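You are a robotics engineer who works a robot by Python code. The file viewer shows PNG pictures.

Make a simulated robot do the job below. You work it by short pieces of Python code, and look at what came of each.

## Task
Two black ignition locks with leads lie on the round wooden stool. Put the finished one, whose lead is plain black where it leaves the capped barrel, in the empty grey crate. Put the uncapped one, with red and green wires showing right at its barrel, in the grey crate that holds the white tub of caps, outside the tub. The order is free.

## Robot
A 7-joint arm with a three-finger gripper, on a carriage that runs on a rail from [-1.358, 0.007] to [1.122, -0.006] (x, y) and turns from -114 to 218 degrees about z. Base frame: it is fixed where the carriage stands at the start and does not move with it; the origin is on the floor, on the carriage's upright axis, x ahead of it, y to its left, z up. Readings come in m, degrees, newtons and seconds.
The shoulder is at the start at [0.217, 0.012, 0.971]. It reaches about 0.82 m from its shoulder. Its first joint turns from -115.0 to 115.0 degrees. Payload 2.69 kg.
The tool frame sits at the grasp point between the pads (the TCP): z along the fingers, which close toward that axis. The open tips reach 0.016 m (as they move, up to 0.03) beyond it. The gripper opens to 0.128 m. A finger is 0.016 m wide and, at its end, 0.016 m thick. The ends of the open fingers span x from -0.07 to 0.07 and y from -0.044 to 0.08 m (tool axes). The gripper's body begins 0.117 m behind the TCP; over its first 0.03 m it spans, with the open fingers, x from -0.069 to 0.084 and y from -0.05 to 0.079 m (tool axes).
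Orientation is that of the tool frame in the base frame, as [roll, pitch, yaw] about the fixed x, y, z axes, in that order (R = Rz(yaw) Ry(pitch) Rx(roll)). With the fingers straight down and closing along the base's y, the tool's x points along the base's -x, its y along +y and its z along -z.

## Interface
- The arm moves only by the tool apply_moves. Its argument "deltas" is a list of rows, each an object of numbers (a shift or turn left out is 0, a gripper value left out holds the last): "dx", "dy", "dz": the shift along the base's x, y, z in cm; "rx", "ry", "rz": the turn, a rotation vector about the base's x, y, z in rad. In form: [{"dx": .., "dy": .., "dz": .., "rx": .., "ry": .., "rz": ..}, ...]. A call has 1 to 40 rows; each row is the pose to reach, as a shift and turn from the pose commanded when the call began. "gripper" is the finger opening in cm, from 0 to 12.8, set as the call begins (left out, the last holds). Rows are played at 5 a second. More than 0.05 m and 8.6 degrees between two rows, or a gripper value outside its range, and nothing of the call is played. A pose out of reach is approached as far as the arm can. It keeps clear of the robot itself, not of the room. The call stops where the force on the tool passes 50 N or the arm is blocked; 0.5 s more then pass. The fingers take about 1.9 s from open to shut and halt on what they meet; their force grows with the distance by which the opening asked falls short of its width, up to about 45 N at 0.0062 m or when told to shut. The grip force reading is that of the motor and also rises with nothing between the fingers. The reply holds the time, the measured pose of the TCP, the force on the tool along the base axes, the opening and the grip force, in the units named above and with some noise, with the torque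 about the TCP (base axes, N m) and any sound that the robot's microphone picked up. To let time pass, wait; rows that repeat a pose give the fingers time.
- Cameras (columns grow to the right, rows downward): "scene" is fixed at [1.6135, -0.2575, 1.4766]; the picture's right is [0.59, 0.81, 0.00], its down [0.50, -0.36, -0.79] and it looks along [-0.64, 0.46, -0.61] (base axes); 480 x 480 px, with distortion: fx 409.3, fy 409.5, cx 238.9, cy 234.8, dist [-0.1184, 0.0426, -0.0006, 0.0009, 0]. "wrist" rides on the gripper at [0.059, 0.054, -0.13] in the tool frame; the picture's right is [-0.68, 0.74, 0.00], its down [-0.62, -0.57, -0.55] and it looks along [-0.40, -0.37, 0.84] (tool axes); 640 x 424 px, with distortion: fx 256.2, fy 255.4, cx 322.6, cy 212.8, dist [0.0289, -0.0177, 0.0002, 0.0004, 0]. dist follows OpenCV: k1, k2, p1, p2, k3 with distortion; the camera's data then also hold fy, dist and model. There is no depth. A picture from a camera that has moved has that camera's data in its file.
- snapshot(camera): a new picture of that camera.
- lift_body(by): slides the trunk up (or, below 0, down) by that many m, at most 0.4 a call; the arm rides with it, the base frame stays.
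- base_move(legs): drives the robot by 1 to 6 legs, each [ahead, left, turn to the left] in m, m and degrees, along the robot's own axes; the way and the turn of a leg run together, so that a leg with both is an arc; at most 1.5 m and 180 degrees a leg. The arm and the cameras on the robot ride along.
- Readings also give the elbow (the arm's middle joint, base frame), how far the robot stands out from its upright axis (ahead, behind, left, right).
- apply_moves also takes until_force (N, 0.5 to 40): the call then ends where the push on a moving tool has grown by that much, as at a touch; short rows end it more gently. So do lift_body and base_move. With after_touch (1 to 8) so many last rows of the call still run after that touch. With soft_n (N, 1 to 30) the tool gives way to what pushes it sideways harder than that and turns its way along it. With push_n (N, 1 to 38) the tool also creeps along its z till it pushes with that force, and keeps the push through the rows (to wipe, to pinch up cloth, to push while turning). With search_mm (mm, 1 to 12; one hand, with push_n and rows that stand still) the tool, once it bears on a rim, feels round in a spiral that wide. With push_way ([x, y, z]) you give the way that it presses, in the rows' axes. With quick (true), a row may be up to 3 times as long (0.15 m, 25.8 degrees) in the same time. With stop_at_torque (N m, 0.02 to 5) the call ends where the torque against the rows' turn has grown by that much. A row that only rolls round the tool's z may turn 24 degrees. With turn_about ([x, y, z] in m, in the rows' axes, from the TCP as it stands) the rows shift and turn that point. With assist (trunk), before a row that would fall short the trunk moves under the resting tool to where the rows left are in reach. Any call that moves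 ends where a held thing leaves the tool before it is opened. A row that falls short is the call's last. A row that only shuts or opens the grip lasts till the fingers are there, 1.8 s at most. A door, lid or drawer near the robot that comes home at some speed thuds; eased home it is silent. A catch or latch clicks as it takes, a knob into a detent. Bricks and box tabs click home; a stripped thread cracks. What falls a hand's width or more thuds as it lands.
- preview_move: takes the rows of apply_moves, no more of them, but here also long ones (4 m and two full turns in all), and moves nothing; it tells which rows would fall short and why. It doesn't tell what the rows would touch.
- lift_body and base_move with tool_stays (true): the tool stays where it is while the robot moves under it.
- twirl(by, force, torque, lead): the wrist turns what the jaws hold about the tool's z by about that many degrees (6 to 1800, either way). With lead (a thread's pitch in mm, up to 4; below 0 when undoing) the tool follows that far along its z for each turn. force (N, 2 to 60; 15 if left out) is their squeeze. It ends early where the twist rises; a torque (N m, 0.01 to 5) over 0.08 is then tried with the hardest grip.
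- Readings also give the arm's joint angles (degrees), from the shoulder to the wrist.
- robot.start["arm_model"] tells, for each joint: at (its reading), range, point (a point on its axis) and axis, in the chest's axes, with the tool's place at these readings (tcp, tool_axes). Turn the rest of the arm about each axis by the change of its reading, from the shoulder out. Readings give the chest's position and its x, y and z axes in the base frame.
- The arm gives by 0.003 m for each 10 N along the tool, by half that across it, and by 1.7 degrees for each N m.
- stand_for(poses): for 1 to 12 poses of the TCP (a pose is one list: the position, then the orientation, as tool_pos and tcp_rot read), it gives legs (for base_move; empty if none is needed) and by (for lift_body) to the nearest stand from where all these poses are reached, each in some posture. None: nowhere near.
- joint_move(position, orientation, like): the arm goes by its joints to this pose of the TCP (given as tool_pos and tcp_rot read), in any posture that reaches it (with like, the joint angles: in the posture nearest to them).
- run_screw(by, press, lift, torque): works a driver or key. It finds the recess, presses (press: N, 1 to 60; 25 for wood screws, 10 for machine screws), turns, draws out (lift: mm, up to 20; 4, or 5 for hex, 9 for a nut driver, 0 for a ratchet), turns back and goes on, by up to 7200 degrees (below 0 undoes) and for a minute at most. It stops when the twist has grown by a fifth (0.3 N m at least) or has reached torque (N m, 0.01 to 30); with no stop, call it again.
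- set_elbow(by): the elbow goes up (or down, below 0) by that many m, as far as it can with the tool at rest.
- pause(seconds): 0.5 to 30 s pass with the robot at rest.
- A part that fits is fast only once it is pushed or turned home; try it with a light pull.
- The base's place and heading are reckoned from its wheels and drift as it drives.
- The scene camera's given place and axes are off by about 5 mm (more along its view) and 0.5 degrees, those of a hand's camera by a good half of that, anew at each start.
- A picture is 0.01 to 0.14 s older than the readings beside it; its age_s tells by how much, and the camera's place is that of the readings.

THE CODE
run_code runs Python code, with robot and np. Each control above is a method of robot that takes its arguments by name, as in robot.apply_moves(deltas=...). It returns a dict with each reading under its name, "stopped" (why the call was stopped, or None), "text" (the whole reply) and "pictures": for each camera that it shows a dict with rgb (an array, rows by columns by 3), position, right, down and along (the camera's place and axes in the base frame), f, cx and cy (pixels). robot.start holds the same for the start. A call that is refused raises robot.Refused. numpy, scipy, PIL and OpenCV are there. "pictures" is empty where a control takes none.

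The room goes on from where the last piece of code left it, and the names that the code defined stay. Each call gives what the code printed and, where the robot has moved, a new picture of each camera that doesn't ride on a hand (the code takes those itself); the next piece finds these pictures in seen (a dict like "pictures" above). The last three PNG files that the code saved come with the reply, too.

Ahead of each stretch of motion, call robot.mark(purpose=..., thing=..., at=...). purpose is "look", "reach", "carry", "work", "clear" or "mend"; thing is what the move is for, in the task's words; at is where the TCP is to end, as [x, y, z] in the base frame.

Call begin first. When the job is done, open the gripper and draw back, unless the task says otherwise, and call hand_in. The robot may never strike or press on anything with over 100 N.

Request:
begin()

```text
The code runs in /workdir/runs/start0.
t: 0.0
tool_pos: [0.5796, -0.0858, 0.8931]
tcp_rot: [179.9, -0.1, 180.0]
force: [-0.4, 0.4, 0.3]
torque: [0.0, 0.03, 0.01]
grip_width: 0.1281
grip_force: 0.0
joint angles: [-4.4, 19.5, 24.2, 90.6, -21.7, 76.9, -36.8]
elbow: [0.3603, -0.0296, 1.2377]
trunk travel left (down, up): [-0.608, 0.382]
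robot x, y, heading: [0.0001, 0.0012, 0.0]
stands out: [1.333, 1.568, 0.254, 0.219]
chest position: [-0.0001, -0.0001, 0.9899]
chest axes: [[1.0, 0.0, 0.0], [0.0, 1.0, 0.0], [0.0, 0.0, 1.0]]
at 0 s; pictures: scene
```

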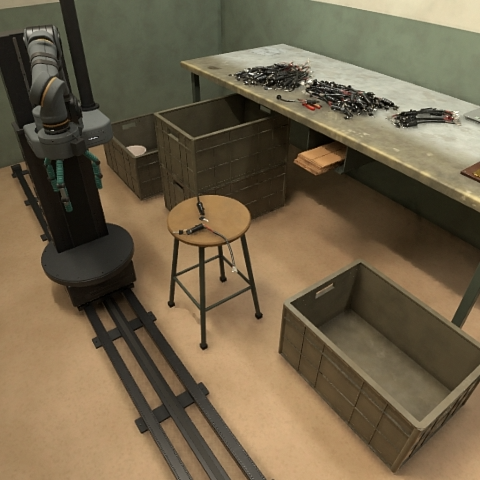

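```python
from PIL import Image
import cv2, json
s=robot.start
print({k:v for k,v in s.items() if k not in('pictures','text')})
p=robot.snapshot(camera='scene'); 
print(p.keys())
sc=p['pictures']['scene']; print({k:v for k,v in sc.items() if k!='rgb'})
w=robot.snapshot(camera='wrist')['pictures']['wrist']; print({k:v for k,v in w.items() if k!='rgb'})
Image.fromarray(sc['rgb']).resize((1200,1200),Image.LANCZOS).save('a.png')
Image.fromarray(sc['rgb'][170:300,150:280]).resize((1040,1040),Image.BICUBIC).save('b.png')
Image.fromarray(w['rgb']).resize((1280,848),Image.LANCZOS).save('c.png')
```

```text
{'stopped': None, 't': 0.0, 'tool_pos': [0.5796, -0.0858, 0.8931], 'tcp_rot': [179.9, -0.1, 180.0], 'force': [-0.4, 0.4, 0.3], 'torque': [0.0, 0.03, 0.01], 'grip_width': 0.1281, 'grip_force': 0.0, 'joint angles': [-4.4, 19.5, 24.2, 90.6, -21.7, 76.9, -36.8], 'elbow': [0.3603, -0.0296, 1.2377], 'trunk travel left (down, up)': [-0.608, 0.382], 'robot x, y, heading': [0.0001, 0.0012, 0.0], 'stands out': [1.333, 1.568, 0.254, 0.219], 'chest position': [-0.0001, -0.0001, 0.9899], 'chest axes': [[1.0, 0.0, 0.0], [0.0, 1.0, 0.0], [0.0, 0.0, 1.0]], 'arm_model': {'at': [-4.42, 19.52, 24.17, 90.64, -21.66, 76.92, -36.75], 'range': [[-112.0, 112.0], [-135.0, 135.0], [-18.0, 155.0], [2.0, 147.0], [-164.0, 164.0], [-164.0, 164.0], [-172.0, 172.0]], 'point': [[0.06, 0.0, -0.1], [0.2165, 0.0121, -0.02], [0.2165, 0.0121, 0.0], [0.361, -0.0269, 0.2476], [0.4406, -0.0484, 0.2482], [0.5795, -0.0858, 0.1817], [0.5795, -0.0858, 0.1117]], 'axis': [[0.0, 0.0, -1.0], [0.0, 0.0, -1.0], [0.2605, 0.9655, 0.0], [0.2605, 0.9655, 0.0], [0.8763, -0.2365, -0.4197], [0.5185, 0.6937, -0.5], [0.0002, 0.0, -1.0]], 'slides': [False, False, False, False, False, False, False], 'tcp': [0.5796, -0.0858, -0.0983], 'tool_axes':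 [[-1.0, 0.0003, -0.0002], [0.0003, 1.0, 0.0], [0.0002, 0.0, -1.0]]}}
dict_keys(['stopped', 'text', 'taken', 'pictures'])
{'position': array([ 1.6135, -0.2575,  1.4766]), 'right': array([0.5851, 0.811 , 0.    ]), 'down': array([ 0.4972, -0.3587, -0.79  ]), 'along': array([-0.6407,  0.4622, -0.6131]), 'f': 409.3, 'cx': 238.9, 'cy': 234.8, 'fy': 409.5, 'dist': array([-0.1184,  0.0426, -0.0006,  0.0009,  0.    ]), 'model': 'radial', 'age_s': 0.136}
{'position': array([ 0.5189, -0.0308,  1.0238]), 'right': array([ 0.6764,  0.7366, -0.001 ]), 'down': array([ 0.616 , -0.5649,  0.549 ]), 'along': array([ 0.4038, -0.372 , -0.8358]), 'f': 256.2, 'cx': 322.6, 'cy': 212.8, 'fy': 255.4, 'dist': array([ 0.0289, -0.0177,  0.0002,  0.0004,  0.    ]), 'model': 'radial', 'age_s': 0.123}
at 0 s; pictures: a.png, b.png, c.png
```

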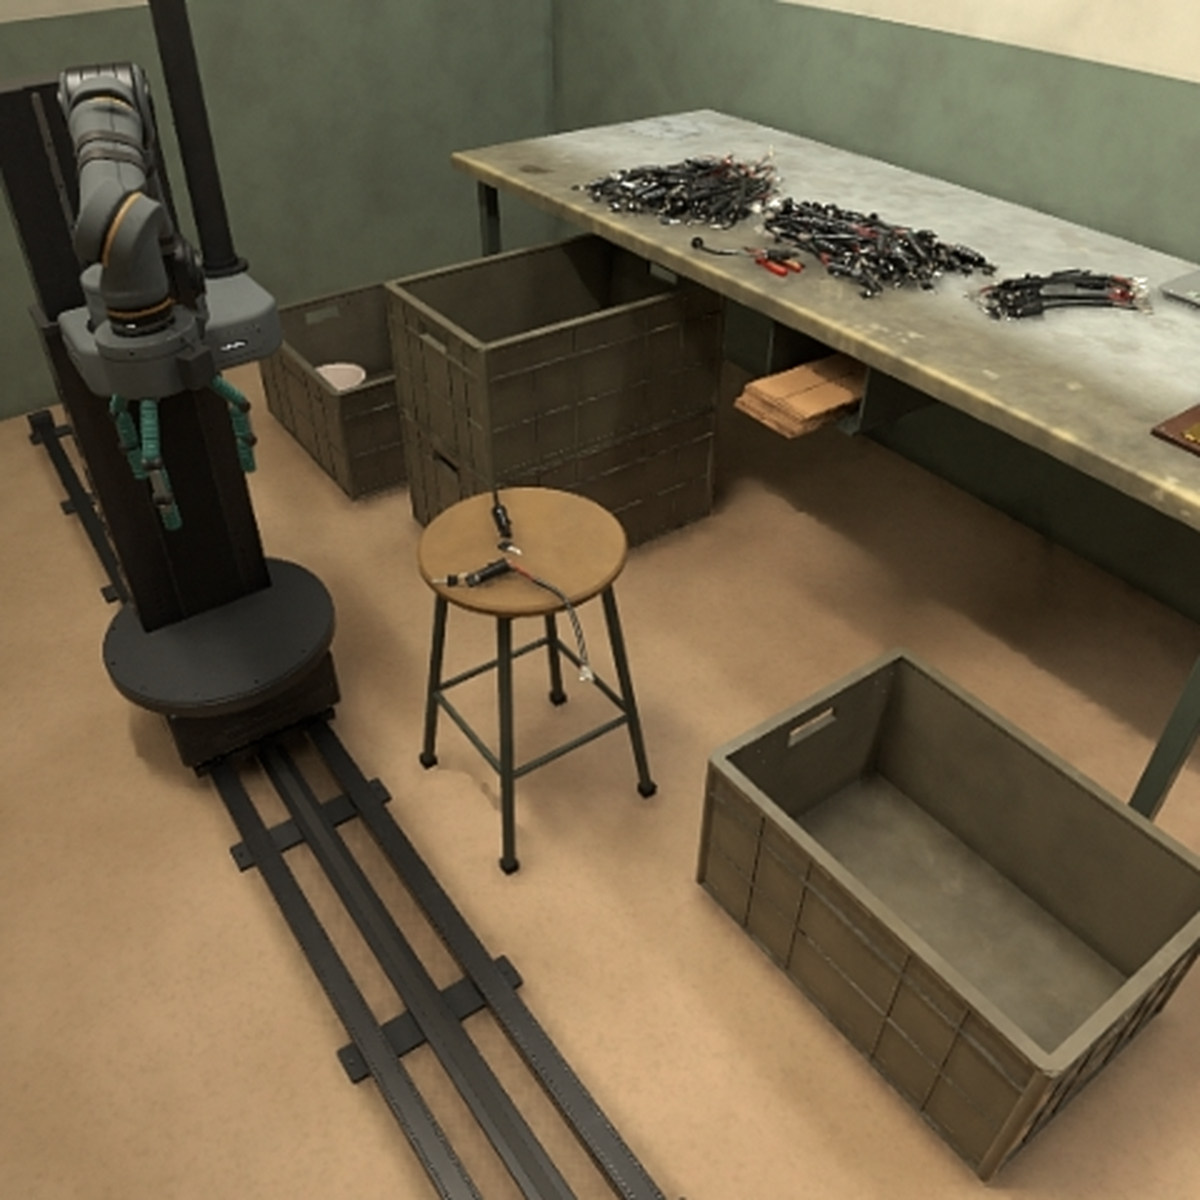

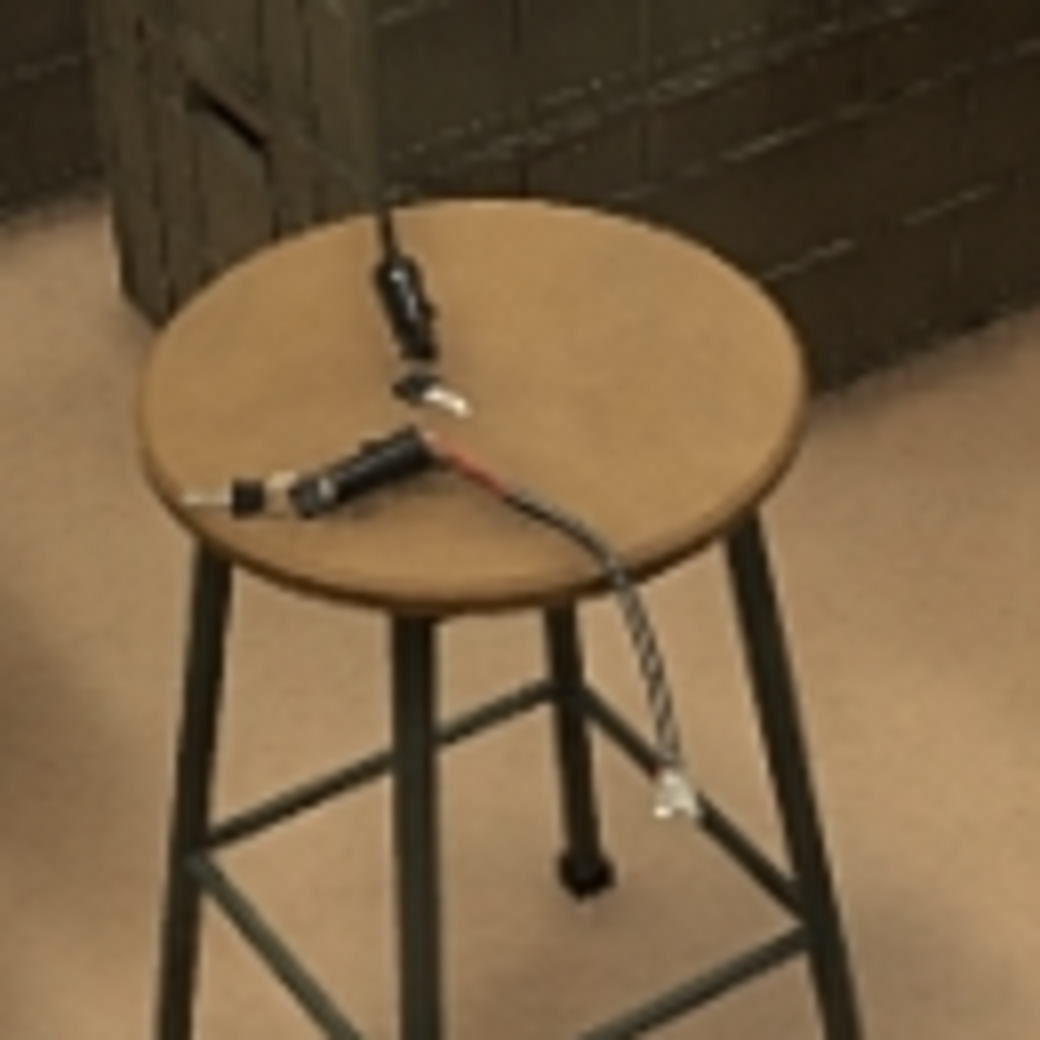

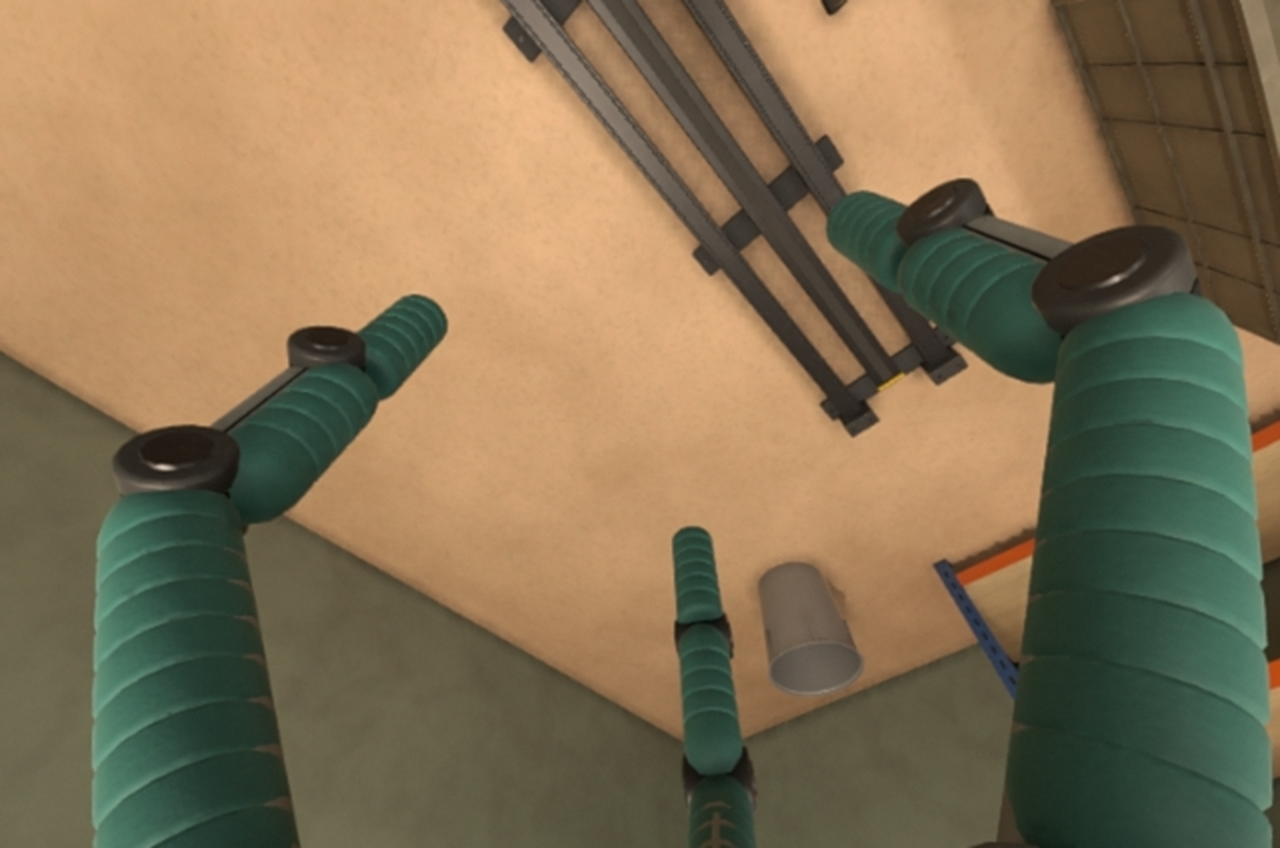

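```python
from scipy.spatial.transform import Rotation as Rot
def K(c): return np.array([[c['f'],0,c['cx']],[0,c['fy'],c['cy']],[0,0,1]])
def ray(c,u,v):
    x,y=cv2.undistortPoints(np.array([[[u,v]]],float),K(c),np.array(c['dist'],float))[0,0]
    d=x*np.array(c['right'])+y*np.array(c['down'])+np.array(c['along']); return d/np.linalg.norm(d)
def onz(c,u,v,z):
    d=ray(c,u,v); o=np.array(c['position']); return o+d*(z-o[2])/d[2]
def proj(c,P):
    P=np.atleast_2d(np.array(P,float))-c['position']
    R=np.array([c['right'],c['down'],c['along']])
    q=P@R.T
    return cv2.projectPoints(q,np.zeros(3),np.zeros(3),K(c),np.array(c['dist'],float))[0][:,0]
def tri(obs):
    A=np.zeros((3,3));b=np.zeros(3)
    for c,u,v in obs:
        d=ray(c,u,v);M=np.eye(3)-np.outer(d,d);A+=M;b+=M@c['position']
    P=np.linalg.solve(A,b)
    return P,[np.round(proj(c,P)[0]-[u,v],1) for c,u,v in obs]
def height(c,ub,vb,ut,vt,z0=0):
    B=onz(c,ub,vb,z0); d=ray(c,ut,vt); o=c['position']
    t=np.dot(B[:2]-o[:2],d[:2])/np.dot(d[:2],d[:2]); return B,o+t*d
def avg(cam,n=8):
    ps=[robot.snapshot(camera=cam)['pictures'][cam] for i in range(n)]
    c=dict(ps[-1]); c['rgb']=np.mean([p['rgb'].astype(float) for p in ps],0).round().astype(np.uint8); return c
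def crop(c,u0,v0,u1,v1,name,s=None,gam=1.0):
    im=c['rgb'][v0:v1,u0:u1]
    if s is None: s=max(1,int(1100/max(u1-u0,v1-v0)))
    im=(255*(im/255.)**gam).astype(np.uint8)
    Image.fromarray(im).resize(((u1-u0)*s,(v1-v0)*s),Image.BICUBIC).save(name); print(name,'scale',s,'origin',u0,v0)
np.set_printoptions(precision=4,suppress=True)
sc=avg('scene',12); sc0=sc
f=lambda u,v:((u+.5)/2.5-.5,(v+.5)/2.5-.5)
print('stool feet')
feet=[onz(sc,*f(*q),0.005) for q in [(428,762),(509,868),(647,792),(558,700)]]
print(np.array(feet),np.mean(feet,0))
for z in (0.42,0.45,0.48,0.5,0.52,0.55):
    pts=np.array([onz(sc,150+(u+.5)/8-.5,170+(v+.5)/8-.5,z) for u,v in [(140,420),(805,375),(480,198),(250,265),(700,250),(450,590),(700,520),(220,520)]])
    A=np.c_[2*pts[:,:2],np.ones(len(pts))];b=(pts[:,:2]**2).sum(1);x=np.linalg.lstsq(A,b,rcond=None)[0]
    print(z,x[:2],np.sqrt(x[2]+x[0]**2+x[1]**2))
print('empty crate'); 
print(height(sc,*f(698,882),*f(711,756)))
print(height(sc,*f(985,1183),*f(1046,1071)))
print('stack');print(height(sc,*f(414,522),*f(386,283)));print(height(sc,*f(712,512),*f(722,295)))
print('tub crate');print(height(sc,*f(352,499),*f(338,395)));print(height(sc,*f(271,415),*f(255,335)))
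crop(sc,90,90,300,230,'a.png',gam=0.7)
crop(sc,165,185,260,280,'b.png',gam=0.8)
```

```text
stool feet
[[0.329  0.2633 0.005 ]
 [0.6321 0.2586 0.005 ]
 [0.6353 0.5613 0.005 ]
 [0.333  0.5647 0.005 ]] [0.4823 0.412  0.005 ]
0.42 [0.3244 0.5064] 0.1839135719707048
0.45 [0.361  0.4847] 0.1786917215456409
0.48 [0.3976 0.463 ] 0.17346987112057943
0.5 [0.422  0.4486] 0.16998863750387072
0.52 [0.4464 0.4341] 0.16650740388716234
0.55 [0.483  0.4124] 0.16128555346210022
empty crate
(array([0.8453, 0.51  , 0.    ]), array([0.8451, 0.5097, 0.3193]))
(array([1.475 , 0.5029, 0.    ]), array([1.4667, 0.5013, 0.316 ]))
stack
(array([-0.4313,  0.6325,  0.    ]), array([-0.4297,  0.6362,  0.6399]))
(array([-0.0168,  1.285 ,  0.    ]), array([-0.0273,  1.2737,  0.5908]))
tub crate
(array([-0.6281,  0.5484,  0.    ]), array([-0.6253,  0.556 ,  0.3075]))
(array([-1.2173,  0.547 ,  0.    ]), array([-1.217 ,  0.5479,  0.2635]))
a.png scale 5 origin 90 90
b.png scale 11 origin 165 185
at 0 s; pictures: a.png, b.png
```

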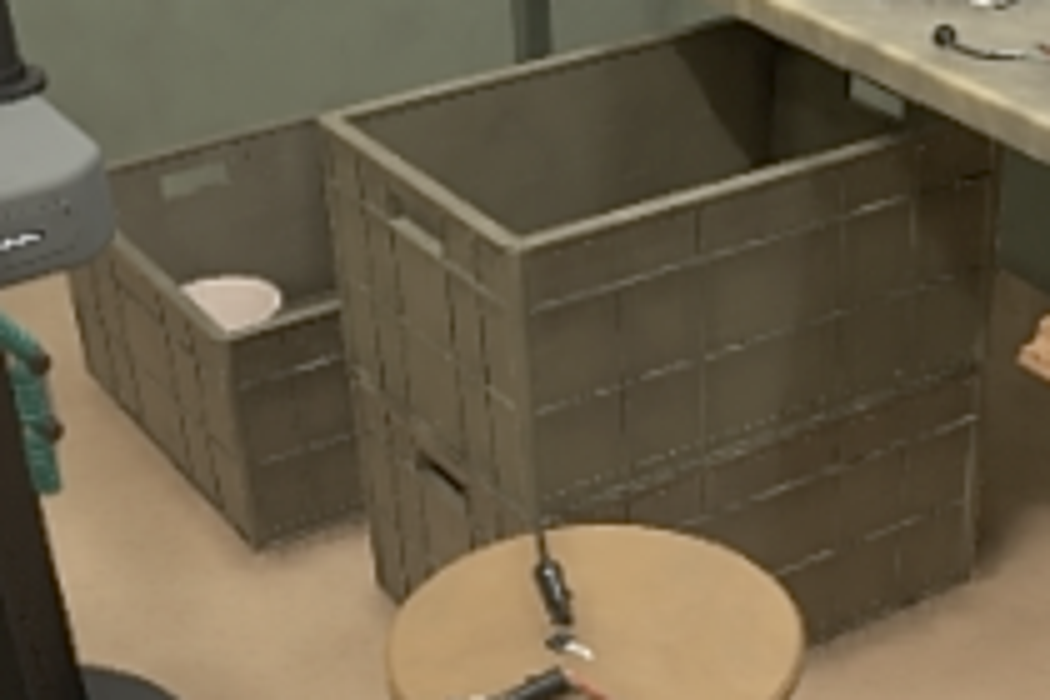

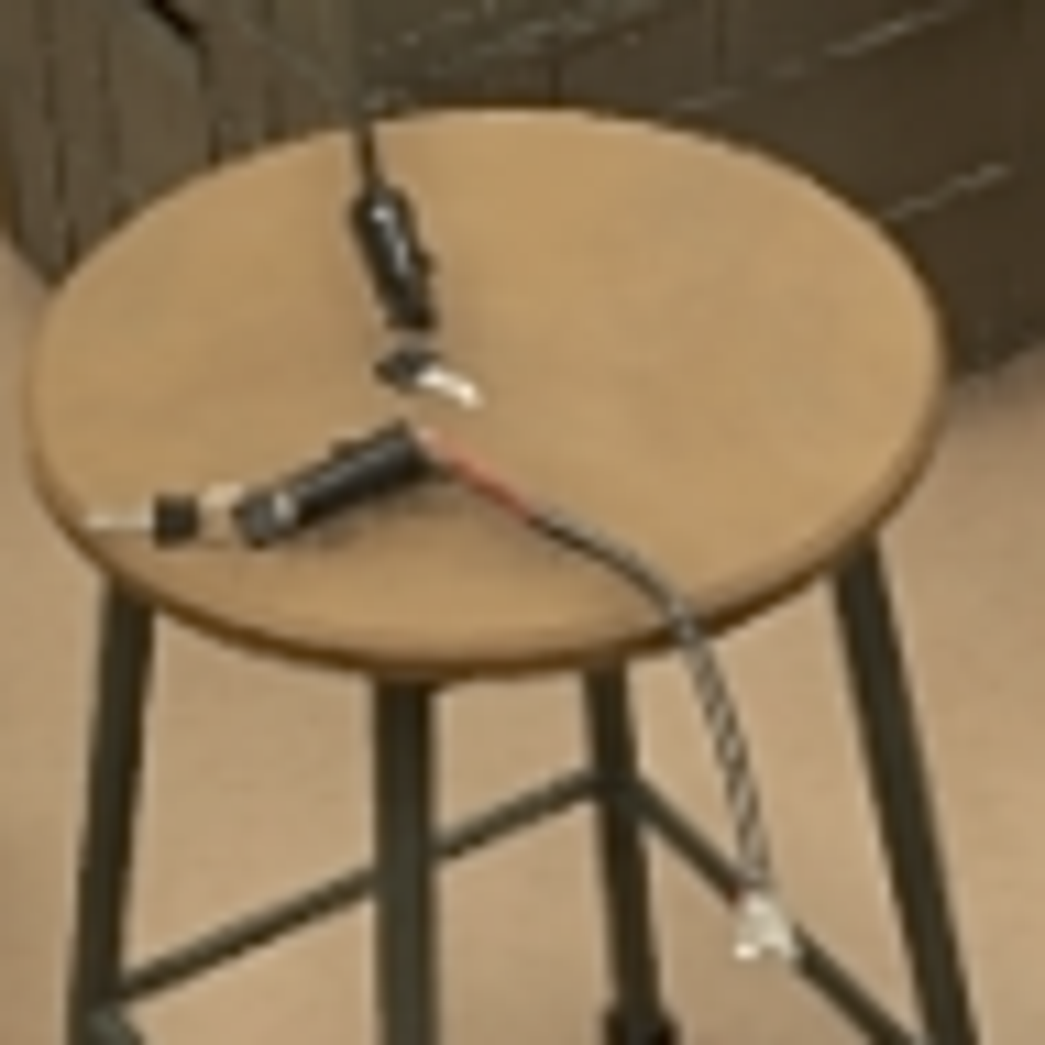

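```python
g=lambda u,v:(165+(u+.5)/11-.5,185+(v+.5)/11-.5)
for n,q,z in [('A key end',(245,525),.563),('A wire end',(420,448),.563),('A keyhead',(175,520),.555),('A key tip',(88,520),.552),('A red end',(530,515),.556),('A lead edge',(680,605),.553),
 ('B lead end',(375,195),.563),('B key end',(418,325),.563),('B key head',(410,367),.555),('B key tip',(478,402),.552),('B lead edge',(362,125),.555)]:
    print(n,onz(sc,*g(*q),z))
print('empty rim',[onz(sc,*f(*q),.32) for q in [(711,756),(899,648),(1046,1071)]])
print('stack rim',[onz(sc,*f(*q),.635) for q in [(386,283),(485,348),(590,233)]])
h=lambda u,v:(90+(u+.5)/5-.5,90+(v+.5)/5-.5)
print('tubcrate rim',[onz(sc,*h(*q),.32) for q in [(222,340),(113,235),(113,168),(318,118),(340,302)]])
for z in (.08,.1,.12,.15,.2): print('tub',z,[onz(sc,*h(*q),z) for q in [(282,300),(228,277),(178,295),(230,302)]])
print('table',[onz(sc,*f(*q),.78) for q in [(453,153),(1199,505)]])
# finger tips
Rt=Rot.from_euler('xyz',s['tcp_rot'],degrees=True).as_matrix()
for q in [(420,315),(855,220),(692,540)]:
    P=onz(w,q[0]/2,q[1]/2,s['tool_pos'][2]-0.010); print(Rt.T@(P-s['tool_pos']))
```

```text
A key end [0.5344 0.2847 0.563 ]
A wire end [0.5319 0.3551 0.563 ]
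A keyhead [0.5086 0.2716 0.555 ]
A key tip [0.4877 0.2493 0.552 ]
A red end [0.5778 0.3699 0.556 ]
A lead edge [0.6445 0.3855 0.553 ]
B lead end [0.3882 0.4246 0.563 ]
B key end [0.469  0.3933 0.563 ]
B key head [0.4794 0.383  0.555 ]
B key tip [0.5077 0.3933 0.552 ]
B lead edge [0.3329 0.4518 0.555 ]
empty rim [array([0.8455, 0.5092, 0.32  ]), array([0.8473, 0.9371, 0.32  ]), array([1.4672, 0.4987, 0.32  ])]
stack rim [array([-0.4417,  0.6415,  0.635 ]), array([-0.0102,  0.643 ,  0.635 ]), array([-0.4426,  1.201 ,  0.635 ])]
tubcrate rim [array([-0.6061,  0.5433,  0.32  ]), array([-0.9917,  0.5516,  0.32  ]), array([-1.2191,  0.6408,  0.32  ]), array([-1.2095,  0.9697,  0.32  ]), array([-0.6124,  0.7094,  0.32  ])]
tub 0.08 [array([-1.1354,  0.8407,  0.08  ]), array([-1.2636,  0.8071,  0.08  ]), array([-1.2518,  0.717 ,  0.08  ]), array([-1.1786,  0.7726,  0.08  ])]
tub 0.1 [array([-1.0961,  0.825 ,  0.1   ]), array([-1.2224,  0.7919,  0.1   ]), array([-1.2108,  0.703 ,  0.1   ]), array([-1.1386,  0.7578,  0.1   ])]
tub 0.12 [array([-1.0567,  0.8092,  0.12  ]), array([-1.1812,  0.7766,  0.12  ]), array([-1.1698,  0.6891,  0.12  ]), array([-1.0986,  0.7431,  0.12  ])]
tub 0.15 [array([-0.9977,  0.7856,  0.15  ]), array([-1.1194,  0.7538,  0.15  ]), array([-1.1082,  0.6682,  0.15  ]), array([-1.0386,  0.7209,  0.15  ])]
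tub 0.2 [array([-0.8992,  0.7463,  0.2   ]), array([-1.0164,  0.7156,  0.2   ]), array([-1.0056,  0.6333,  0.2   ]), array([-0.9387,  0.684 ,  0.2   ])]
table [array([-0.8166,  1.0336,  0.78  ]), array([1.199 , 0.9994, 0.78  ])]
[ 0.0643 -0.0295  0.0101]
[0.003  0.0754 0.0101]
[-0.0583 -0.0301  0.0098]
at 0 s; pictures: none, as the robot has not moved
```

```python
from scipy.spatial.transform import Slerp
from scipy.interpolate import CubicSpline
last=dict(robot.start)
def RR(e): return Rot.from_euler('xyz',e,degrees=True)
def down(yaw): return RR([180,0,yaw])
def show(r):
    global last
    last=r
    for k in ('stopped','t','tool_pos','tcp_rot','force','torque','grip_width','grip_force','joint angles','elbow','robot x, y, heading','chest position','stands out'):
        print(k,r.get(k),end=' | ')
    print()
    for l in r['text'].split('\n'):
        if 'sound' in l or 'heard' in l: print(l)
def rows_to(P,R=None,via=None,step=0.04,astep=7,grip=None,nmin=3):
    p0=np.array(last['tool_pos']);R0=RR(last['tcp_rot'])
    if R is None:R=R0
    ctrl=[p0]+[np.array(v,float) for v in (via or [])]+[np.array(P,float)]
    def bez(t):
        c=list(ctrl)
        while len(c)>1:c=[(1-t)*a+t*b for a,b in zip(c[:-1],c[1:])]
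        return c[0]
    T=np.linspace(0,1,200);C=np.array([bez(t) for t in T]);S=np.r_[0,np.cumsum(np.linalg.norm(np.diff(C,axis=0),axis=1))]
    rv=(R*R0.inv()).as_rotvec()
    for n in range(nmin,41):
        v=np.minimum(1,np.minimum(np.arange(1,n+1),np.arange(n,0,-1))/3.); u=np.cumsum(v)/v.sum()
        if (v/v.sum()).max()*S[-1]<=step and (v/v.sum()).max()*np.degrees(np.linalg.norm(rv))<=astep:break
    rows=[]
    for a in u:
        d=(bez(np.interp(a*S[-1],S,T))-p0)*100; q=rv*a
        r=dict(dx=float(d[0]),dy=float(d[1]),dz=float(d[2]),rx=float(q[0]),ry=float(q[1]),rz=float(q[2]))
        rows.append(r)
    return rows
rows=rows_to([0.427,0.403,0.69],down(159),via=[[0.47,0.33,0.89]])
print(len(rows)); print(robot.preview_move(deltas=rows)['text'])
print(robot.stand_for(poses=[[1.15,0.69,0.04,180,0,180],[1.15,0.69,0.3,180,0,180]]))
print(robot.stand_for(poses=[[-0.85,0.71,0.04,180,0,180]]))
import inspect
print(inspect.signature(robot.apply_moves))
```

```text
17
every row is in reach
{'stopped': None, 'text': 'legs: [[1.1195, -0.0059, 0.0], [0.0, 0.0, 90.0]]\nby: -0.5', 'legs': [[1.1195, -0.0059, 0.0], [0.0, 0.0, 90.0]], 'by': -0.5, 'pictures': {}}
{'stopped': None, 'text': 'legs: [[-0.8199, 0.0043, 0.0], [0.0, 0.0, 90.0]]\nby: -0.6', 'legs': [[-0.8199, 0.0043, 0.0], [0.0, 0.0, 90.0]], 'by': -0.6, 'pictures': {}}
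(**given)
at 0 s; pictures: scene
```

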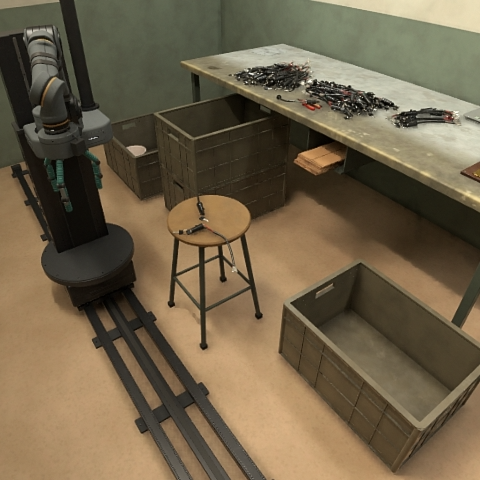

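```python
def go(rows,grip=None,**kw):
    if grip is not None:
        try: r=robot.apply_moves(deltas=rows,gripper=grip,**kw)
        except robot.Refused as e:
            print('refused',e); r=robot.apply_moves(deltas=[dict(x,gripper=grip) for x in rows],**kw)
    else: r=robot.apply_moves(deltas=rows,**kw)
    show(r); return r
robot.mark(purpose='reach',thing='finished ignition lock',at=[0.427,0.403,0.583])
r=go(rows,grip=7.0)
print(r['text'])
w1=avg('wrist',6); crop(w1,0,0,640,424,'a.png',s=2)
```

```text
stopped None | t 3.9 | tool_pos [0.428, 0.4045, 0.689] | tcp_rot [-180.0, 0.2, 159.4] | force [0.4, 0.3, -0.2] | torque [-0.01, -0.04, -0.02] | grip_width 0.0695 | grip_force 0.1 | joint angles [-57.0, 12.8, 49.4, 99.2, -9.9, 36.4, 56.1] | elbow [0.3186, 0.3002, 1.1517] | robot x, y, heading [0.0001, 0.0012, 0.0] | chest position [-0.0001, -0.0001, 0.9899] | stands out [1.333, 1.568, 0.501, 0.219] | 
t: 3.9
tool_pos: [0.428, 0.4045, 0.689]
tcp_rot: [-180.0, 0.2, 159.4]
force: [0.4, 0.3, -0.2]
torque: [-0.01, -0.04, -0.02]
grip_width: 0.0695
grip_force: 0.1
joint angles: [-57.0, 12.8, 49.4, 99.2, -9.9, 36.4, 56.1]
elbow: [0.3186, 0.3002, 1.1517]
joints allow a turn about the tool's z of: [130.0, -240.0]
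trunk travel left (down, up): [-0.608, 0.382]
robot x, y, heading: [0.0001, 0.0012, 0.0]
stands out: [1.333, 1.568, 0.501, 0.219]
chest position: [-0.0001, -0.0001, 0.9899]
chest axes: [[1.0, 0.0, 0.0], [0.0, 1.0, 0.0], [0.0, 0.0, 1.0]]
a.png scale 2 origin 0 0
at 4 s; pictures: scene, a.png
```

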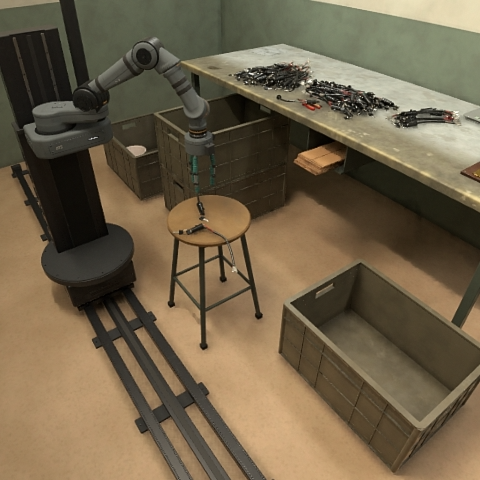

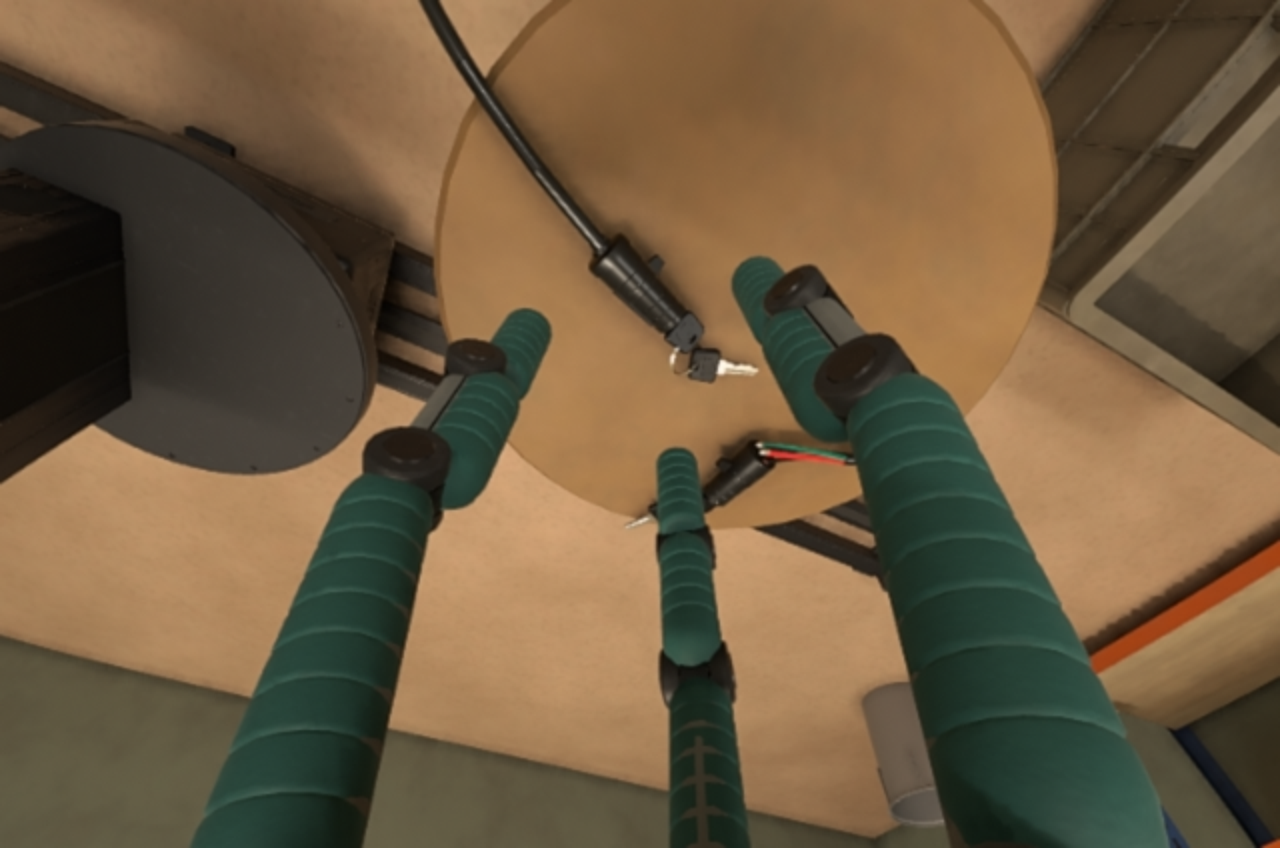

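```python
sc1=avg('scene',10)
crop(w1,240,100,440,280,'a.png',s=6,gam=0.7)
crop(sc1,170,160,250,245,'b.png',s=12,gam=0.8)
```

```text
a.png scale 6 origin 240 100
b.png scale 12 origin 170 160
at 4 s; pictures: a.png, b.png
```

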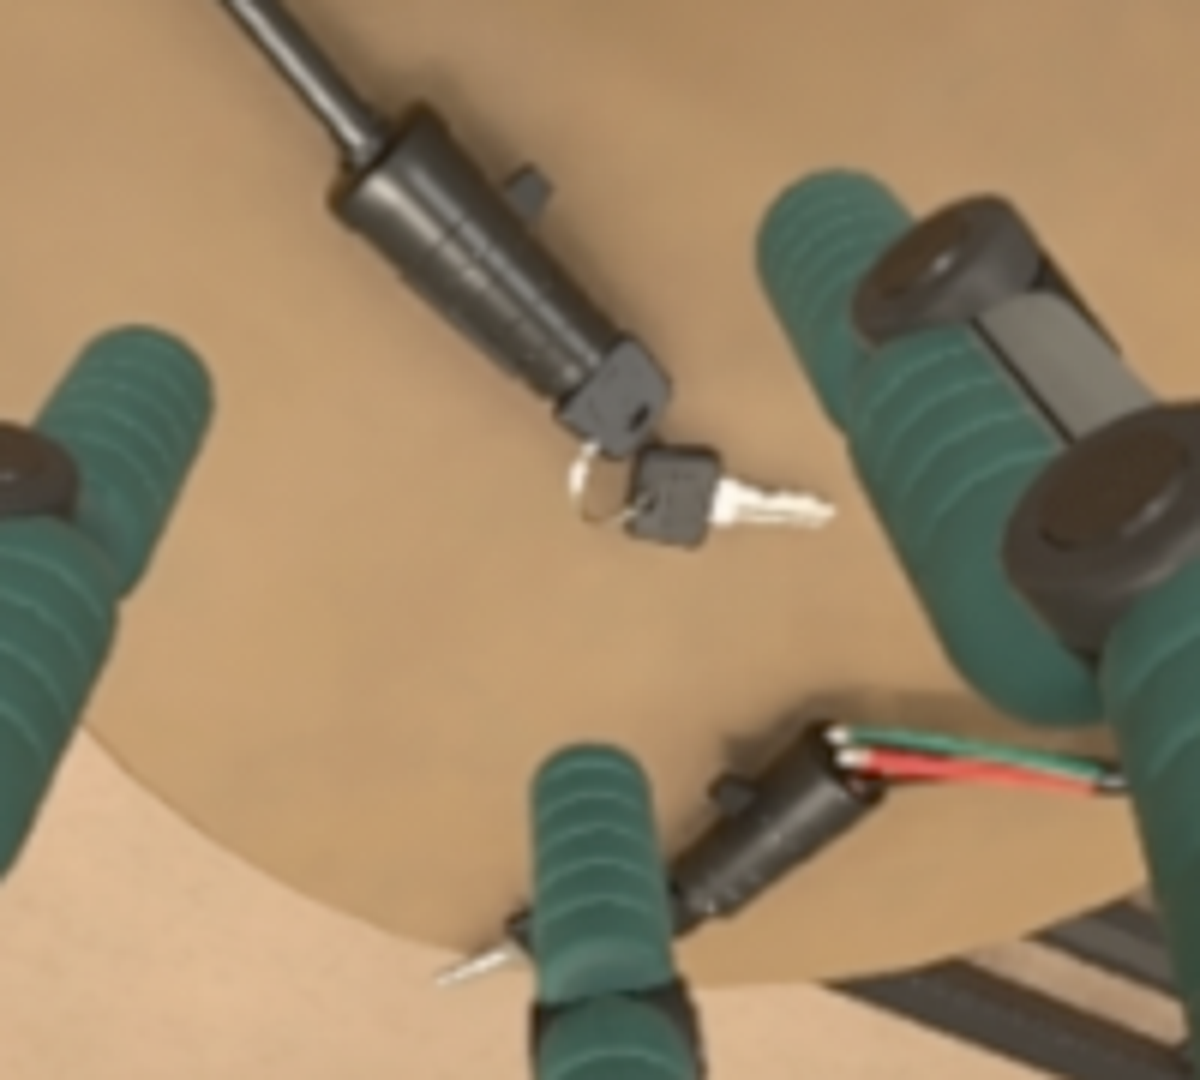

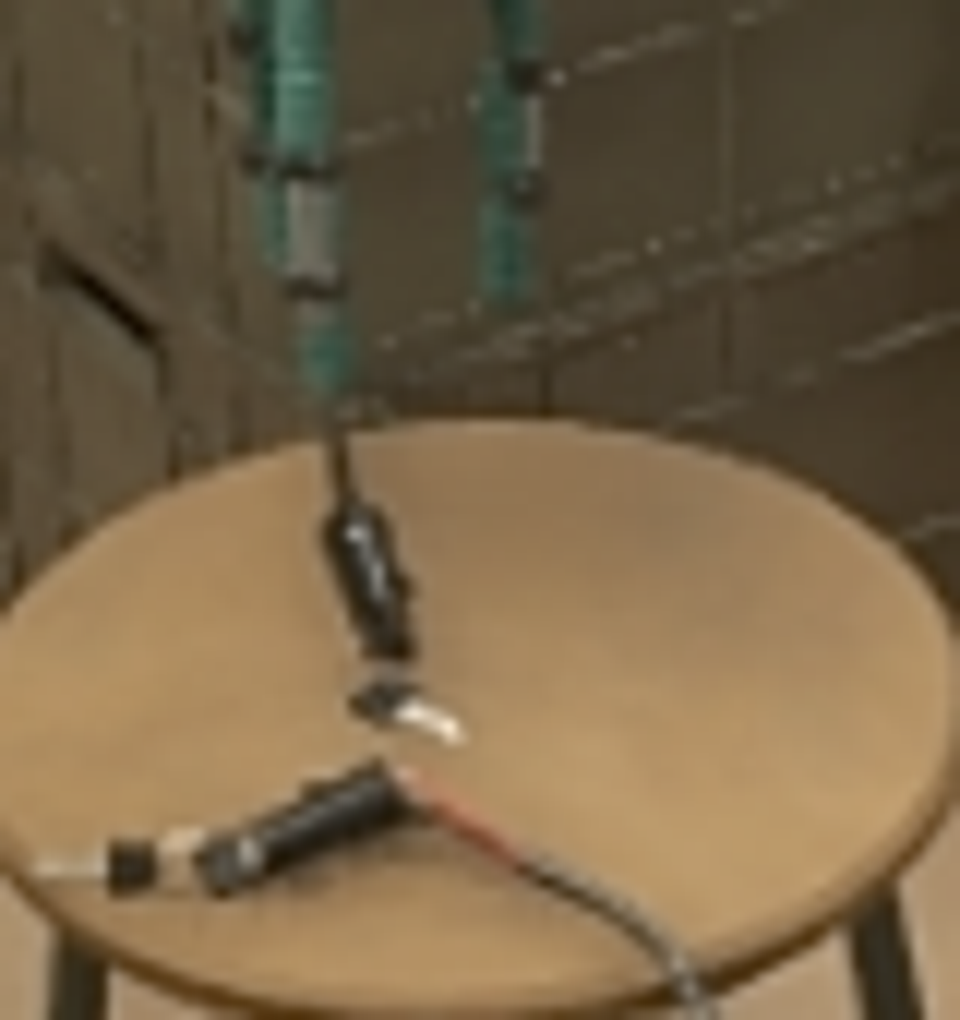

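```python
a=lambda u,v:(240+(u+.5)/6-.5,100+(v+.5)/6-.5)
b=lambda u,v:(170+(u+.5)/12-.5,160+(v+.5)/12-.5)
for n,qa,qb in [('B key tip',(832,512),(462,740)),('B key head2',(675,495),(385,702)),('A key tip',(437,983),(35,868)),('A solder',(845,748),(402,775)),('A red end',(1098,782),(520,862)),('A lug',(730,790),(315,788)),('B lug',(530,190),(408,585))]:
    print(n,tri([(w1,*a(*qa)),(sc1,*b(*qb))]))
Rt=RR(last['tcp_rot']).as_matrix();p=np.array(last['tool_pos'])
for n,qa,qb in [('f+y',(830,240),(506,296)),('f-x',(590,790),(330,385))]:
    P,e=tri([(w1,*a(*qa)),(sc1,*b(*qb))]);print(n,P,Rt.T@(P-p),e)
# stool edge in wrist
for z in (.54,.545,.55,.555,.56):
    pts=np.array([onz(w1,u/2,v/2,z) for u,v in [(552,0),(465,118),(436,220),(445,335),(512,445),(625,512),(740,528),(850,500),(975,405),(1042,290),(1057,190),(1040,80),(985,0)]])
    A=np.c_[2*pts[:,:2],np.ones(len(pts))];bb=(pts[:,:2]**2).sum(1);x=np.linalg.lstsq(A,bb,rcond=None)[0]
    print(z,x[:2],np.sqrt(x[2]+x[0]**2+x[1]**2))
for z in (.563,):
  for n,q in [('cap L',(328,205)),('cap R',(428,103)),('midL',(440,315)),('midR',(530,235)),('front L',(545,403)),('front R',(622,335)),('lug',(540,175)),('lug1',(530,162)),('lug2',(553,190)),('keyhead end',(645,440))]:
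    P=onz(w1,*a(*q),z);print(n,P,Rt.T@(P-p))
```

```text
B key tip (array([0.5119, 0.3868, 0.5567]), [array([ 2.9, -1.5]), array([-1., -0.])])
B key head2 (array([0.4822, 0.377 , 0.5588]), [array([ 2.5, -1.3]), array([-0.8, -0.1])])
A key tip (array([0.4957, 0.2428, 0.5607]), [array([ 1.6, -0.9]), array([-0.7, -0.2])])
A solder (array([0.5361, 0.35  , 0.5734]), [array([ 3. , -1.5]), array([-1.1, -0.1])])
A red end (array([0.59  , 0.361 , 0.5674]), [array([ 1.4, -0.6]), array([-0.5,  0. ])])
A lug (array([0.5224, 0.3277, 0.57  ]), [array([ 2. , -1.1]), array([-0.8, -0.1])])
B lug (array([0.4315, 0.4165, 0.5608]), [array([ 3.4, -2. ]), array([-1. , -0.1])])
f+y [0.4453 0.4513 0.6658] [0.0003 0.0499 0.0231] [array([ 5.8, -3.4]), array([-1. ,  0.1])]
f-x [0.4571 0.3786 0.666 ] [-0.0363 -0.014   0.0231] [array([ 4.2, -2.3]), array([-1. , -0.2])]
0.54 [0.4883 0.4007] 0.16833824711697298
0.545 [0.4866 0.402 ] 0.1653418383039254
0.55 [0.4848 0.4034] 0.1623454294908798
0.555 [0.4831 0.4047] 0.1593490206778335
0.56 [0.4814 0.4061] 0.15635261186478572
cap L [0.4002 0.3964 0.563 ] [ 0.0237 -0.0173  0.1259]
cap R [0.4081 0.4187 0.563 ] [0.0241 0.0063 0.1259]
midL [0.425  0.3877 0.563 ] [-0.0027 -0.0168  0.126 ]
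midR [0.4325 0.4071 0.563 ] [-0.0029  0.004   0.126 ]
front L [0.4489 0.3813 0.563 ] [-0.0273 -0.0143  0.1261]
front R [0.455  0.3987 0.563 ] [-0.0269  0.0041  0.1261]
lug [0.4294 0.4167 0.563 ] [0.0034 0.0119 0.126 ]
lug1 [0.427  0.4178 0.563 ] [0.0061 0.0121 0.126 ]
lug2 [0.4325 0.4155 0.563 ] [0.0001 0.0118 0.126 ]
keyhead end [0.4686 0.3831 0.563 ] [-0.0451 -0.0058  0.1262]
at 4 s; pictures: none, as the robot has not moved
```

```python
cB=np.array([0.428,0.3988]); az=np.radians(249.8); nB=np.array([np.cos(az),np.sin(az)])
tB=cB-0.006*nB; print(tB)
robot.mark(purpose='reach',thing='finished ignition lock',at=[float(tB[0]),float(tB[1]),0.584])
r=go(rows_to([*tB,0.622],down(219.8),astep=8))
w2=avg('wrist',6); sc2=avg('scene',8)
crop(w2,0,0,640,424,'a.png',s=2)
crop(w2,220,90,440,290,'b.png',s=5,gam=0.7)
crop(sc2,170,160,250,245,'c.png',s=12,gam=0.8)
```

```text
[0.4301 0.4044]
stopped None | t 6.4 | tool_pos [0.4281, 0.4025, 0.6238] | tcp_rot [-179.8, 0.2, -140.5] | force [-0.1, -0.8, 1.0] | torque [0.05, -0.02, -0.03] | grip_width 0.0695 | grip_force 0.1 | joint angles [-48.4, 1.3, 59.9, 97.4, -7.3, 26.1, 1.6] | elbow [0.3456, 0.3123, 1.1053] | robot x, y, heading [0.0001, 0.0012, 0.0] | chest position [-0.0001, -0.0001, 0.9899] | stands out [1.333, 1.568, 0.474, 0.219] | 
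a.png scale 2 origin 0 0
b.png scale 5 origin 220 90
c.png scale 12 origin 170 160
at 6 s; pictures: scene, a.png, b.png, c.png
```

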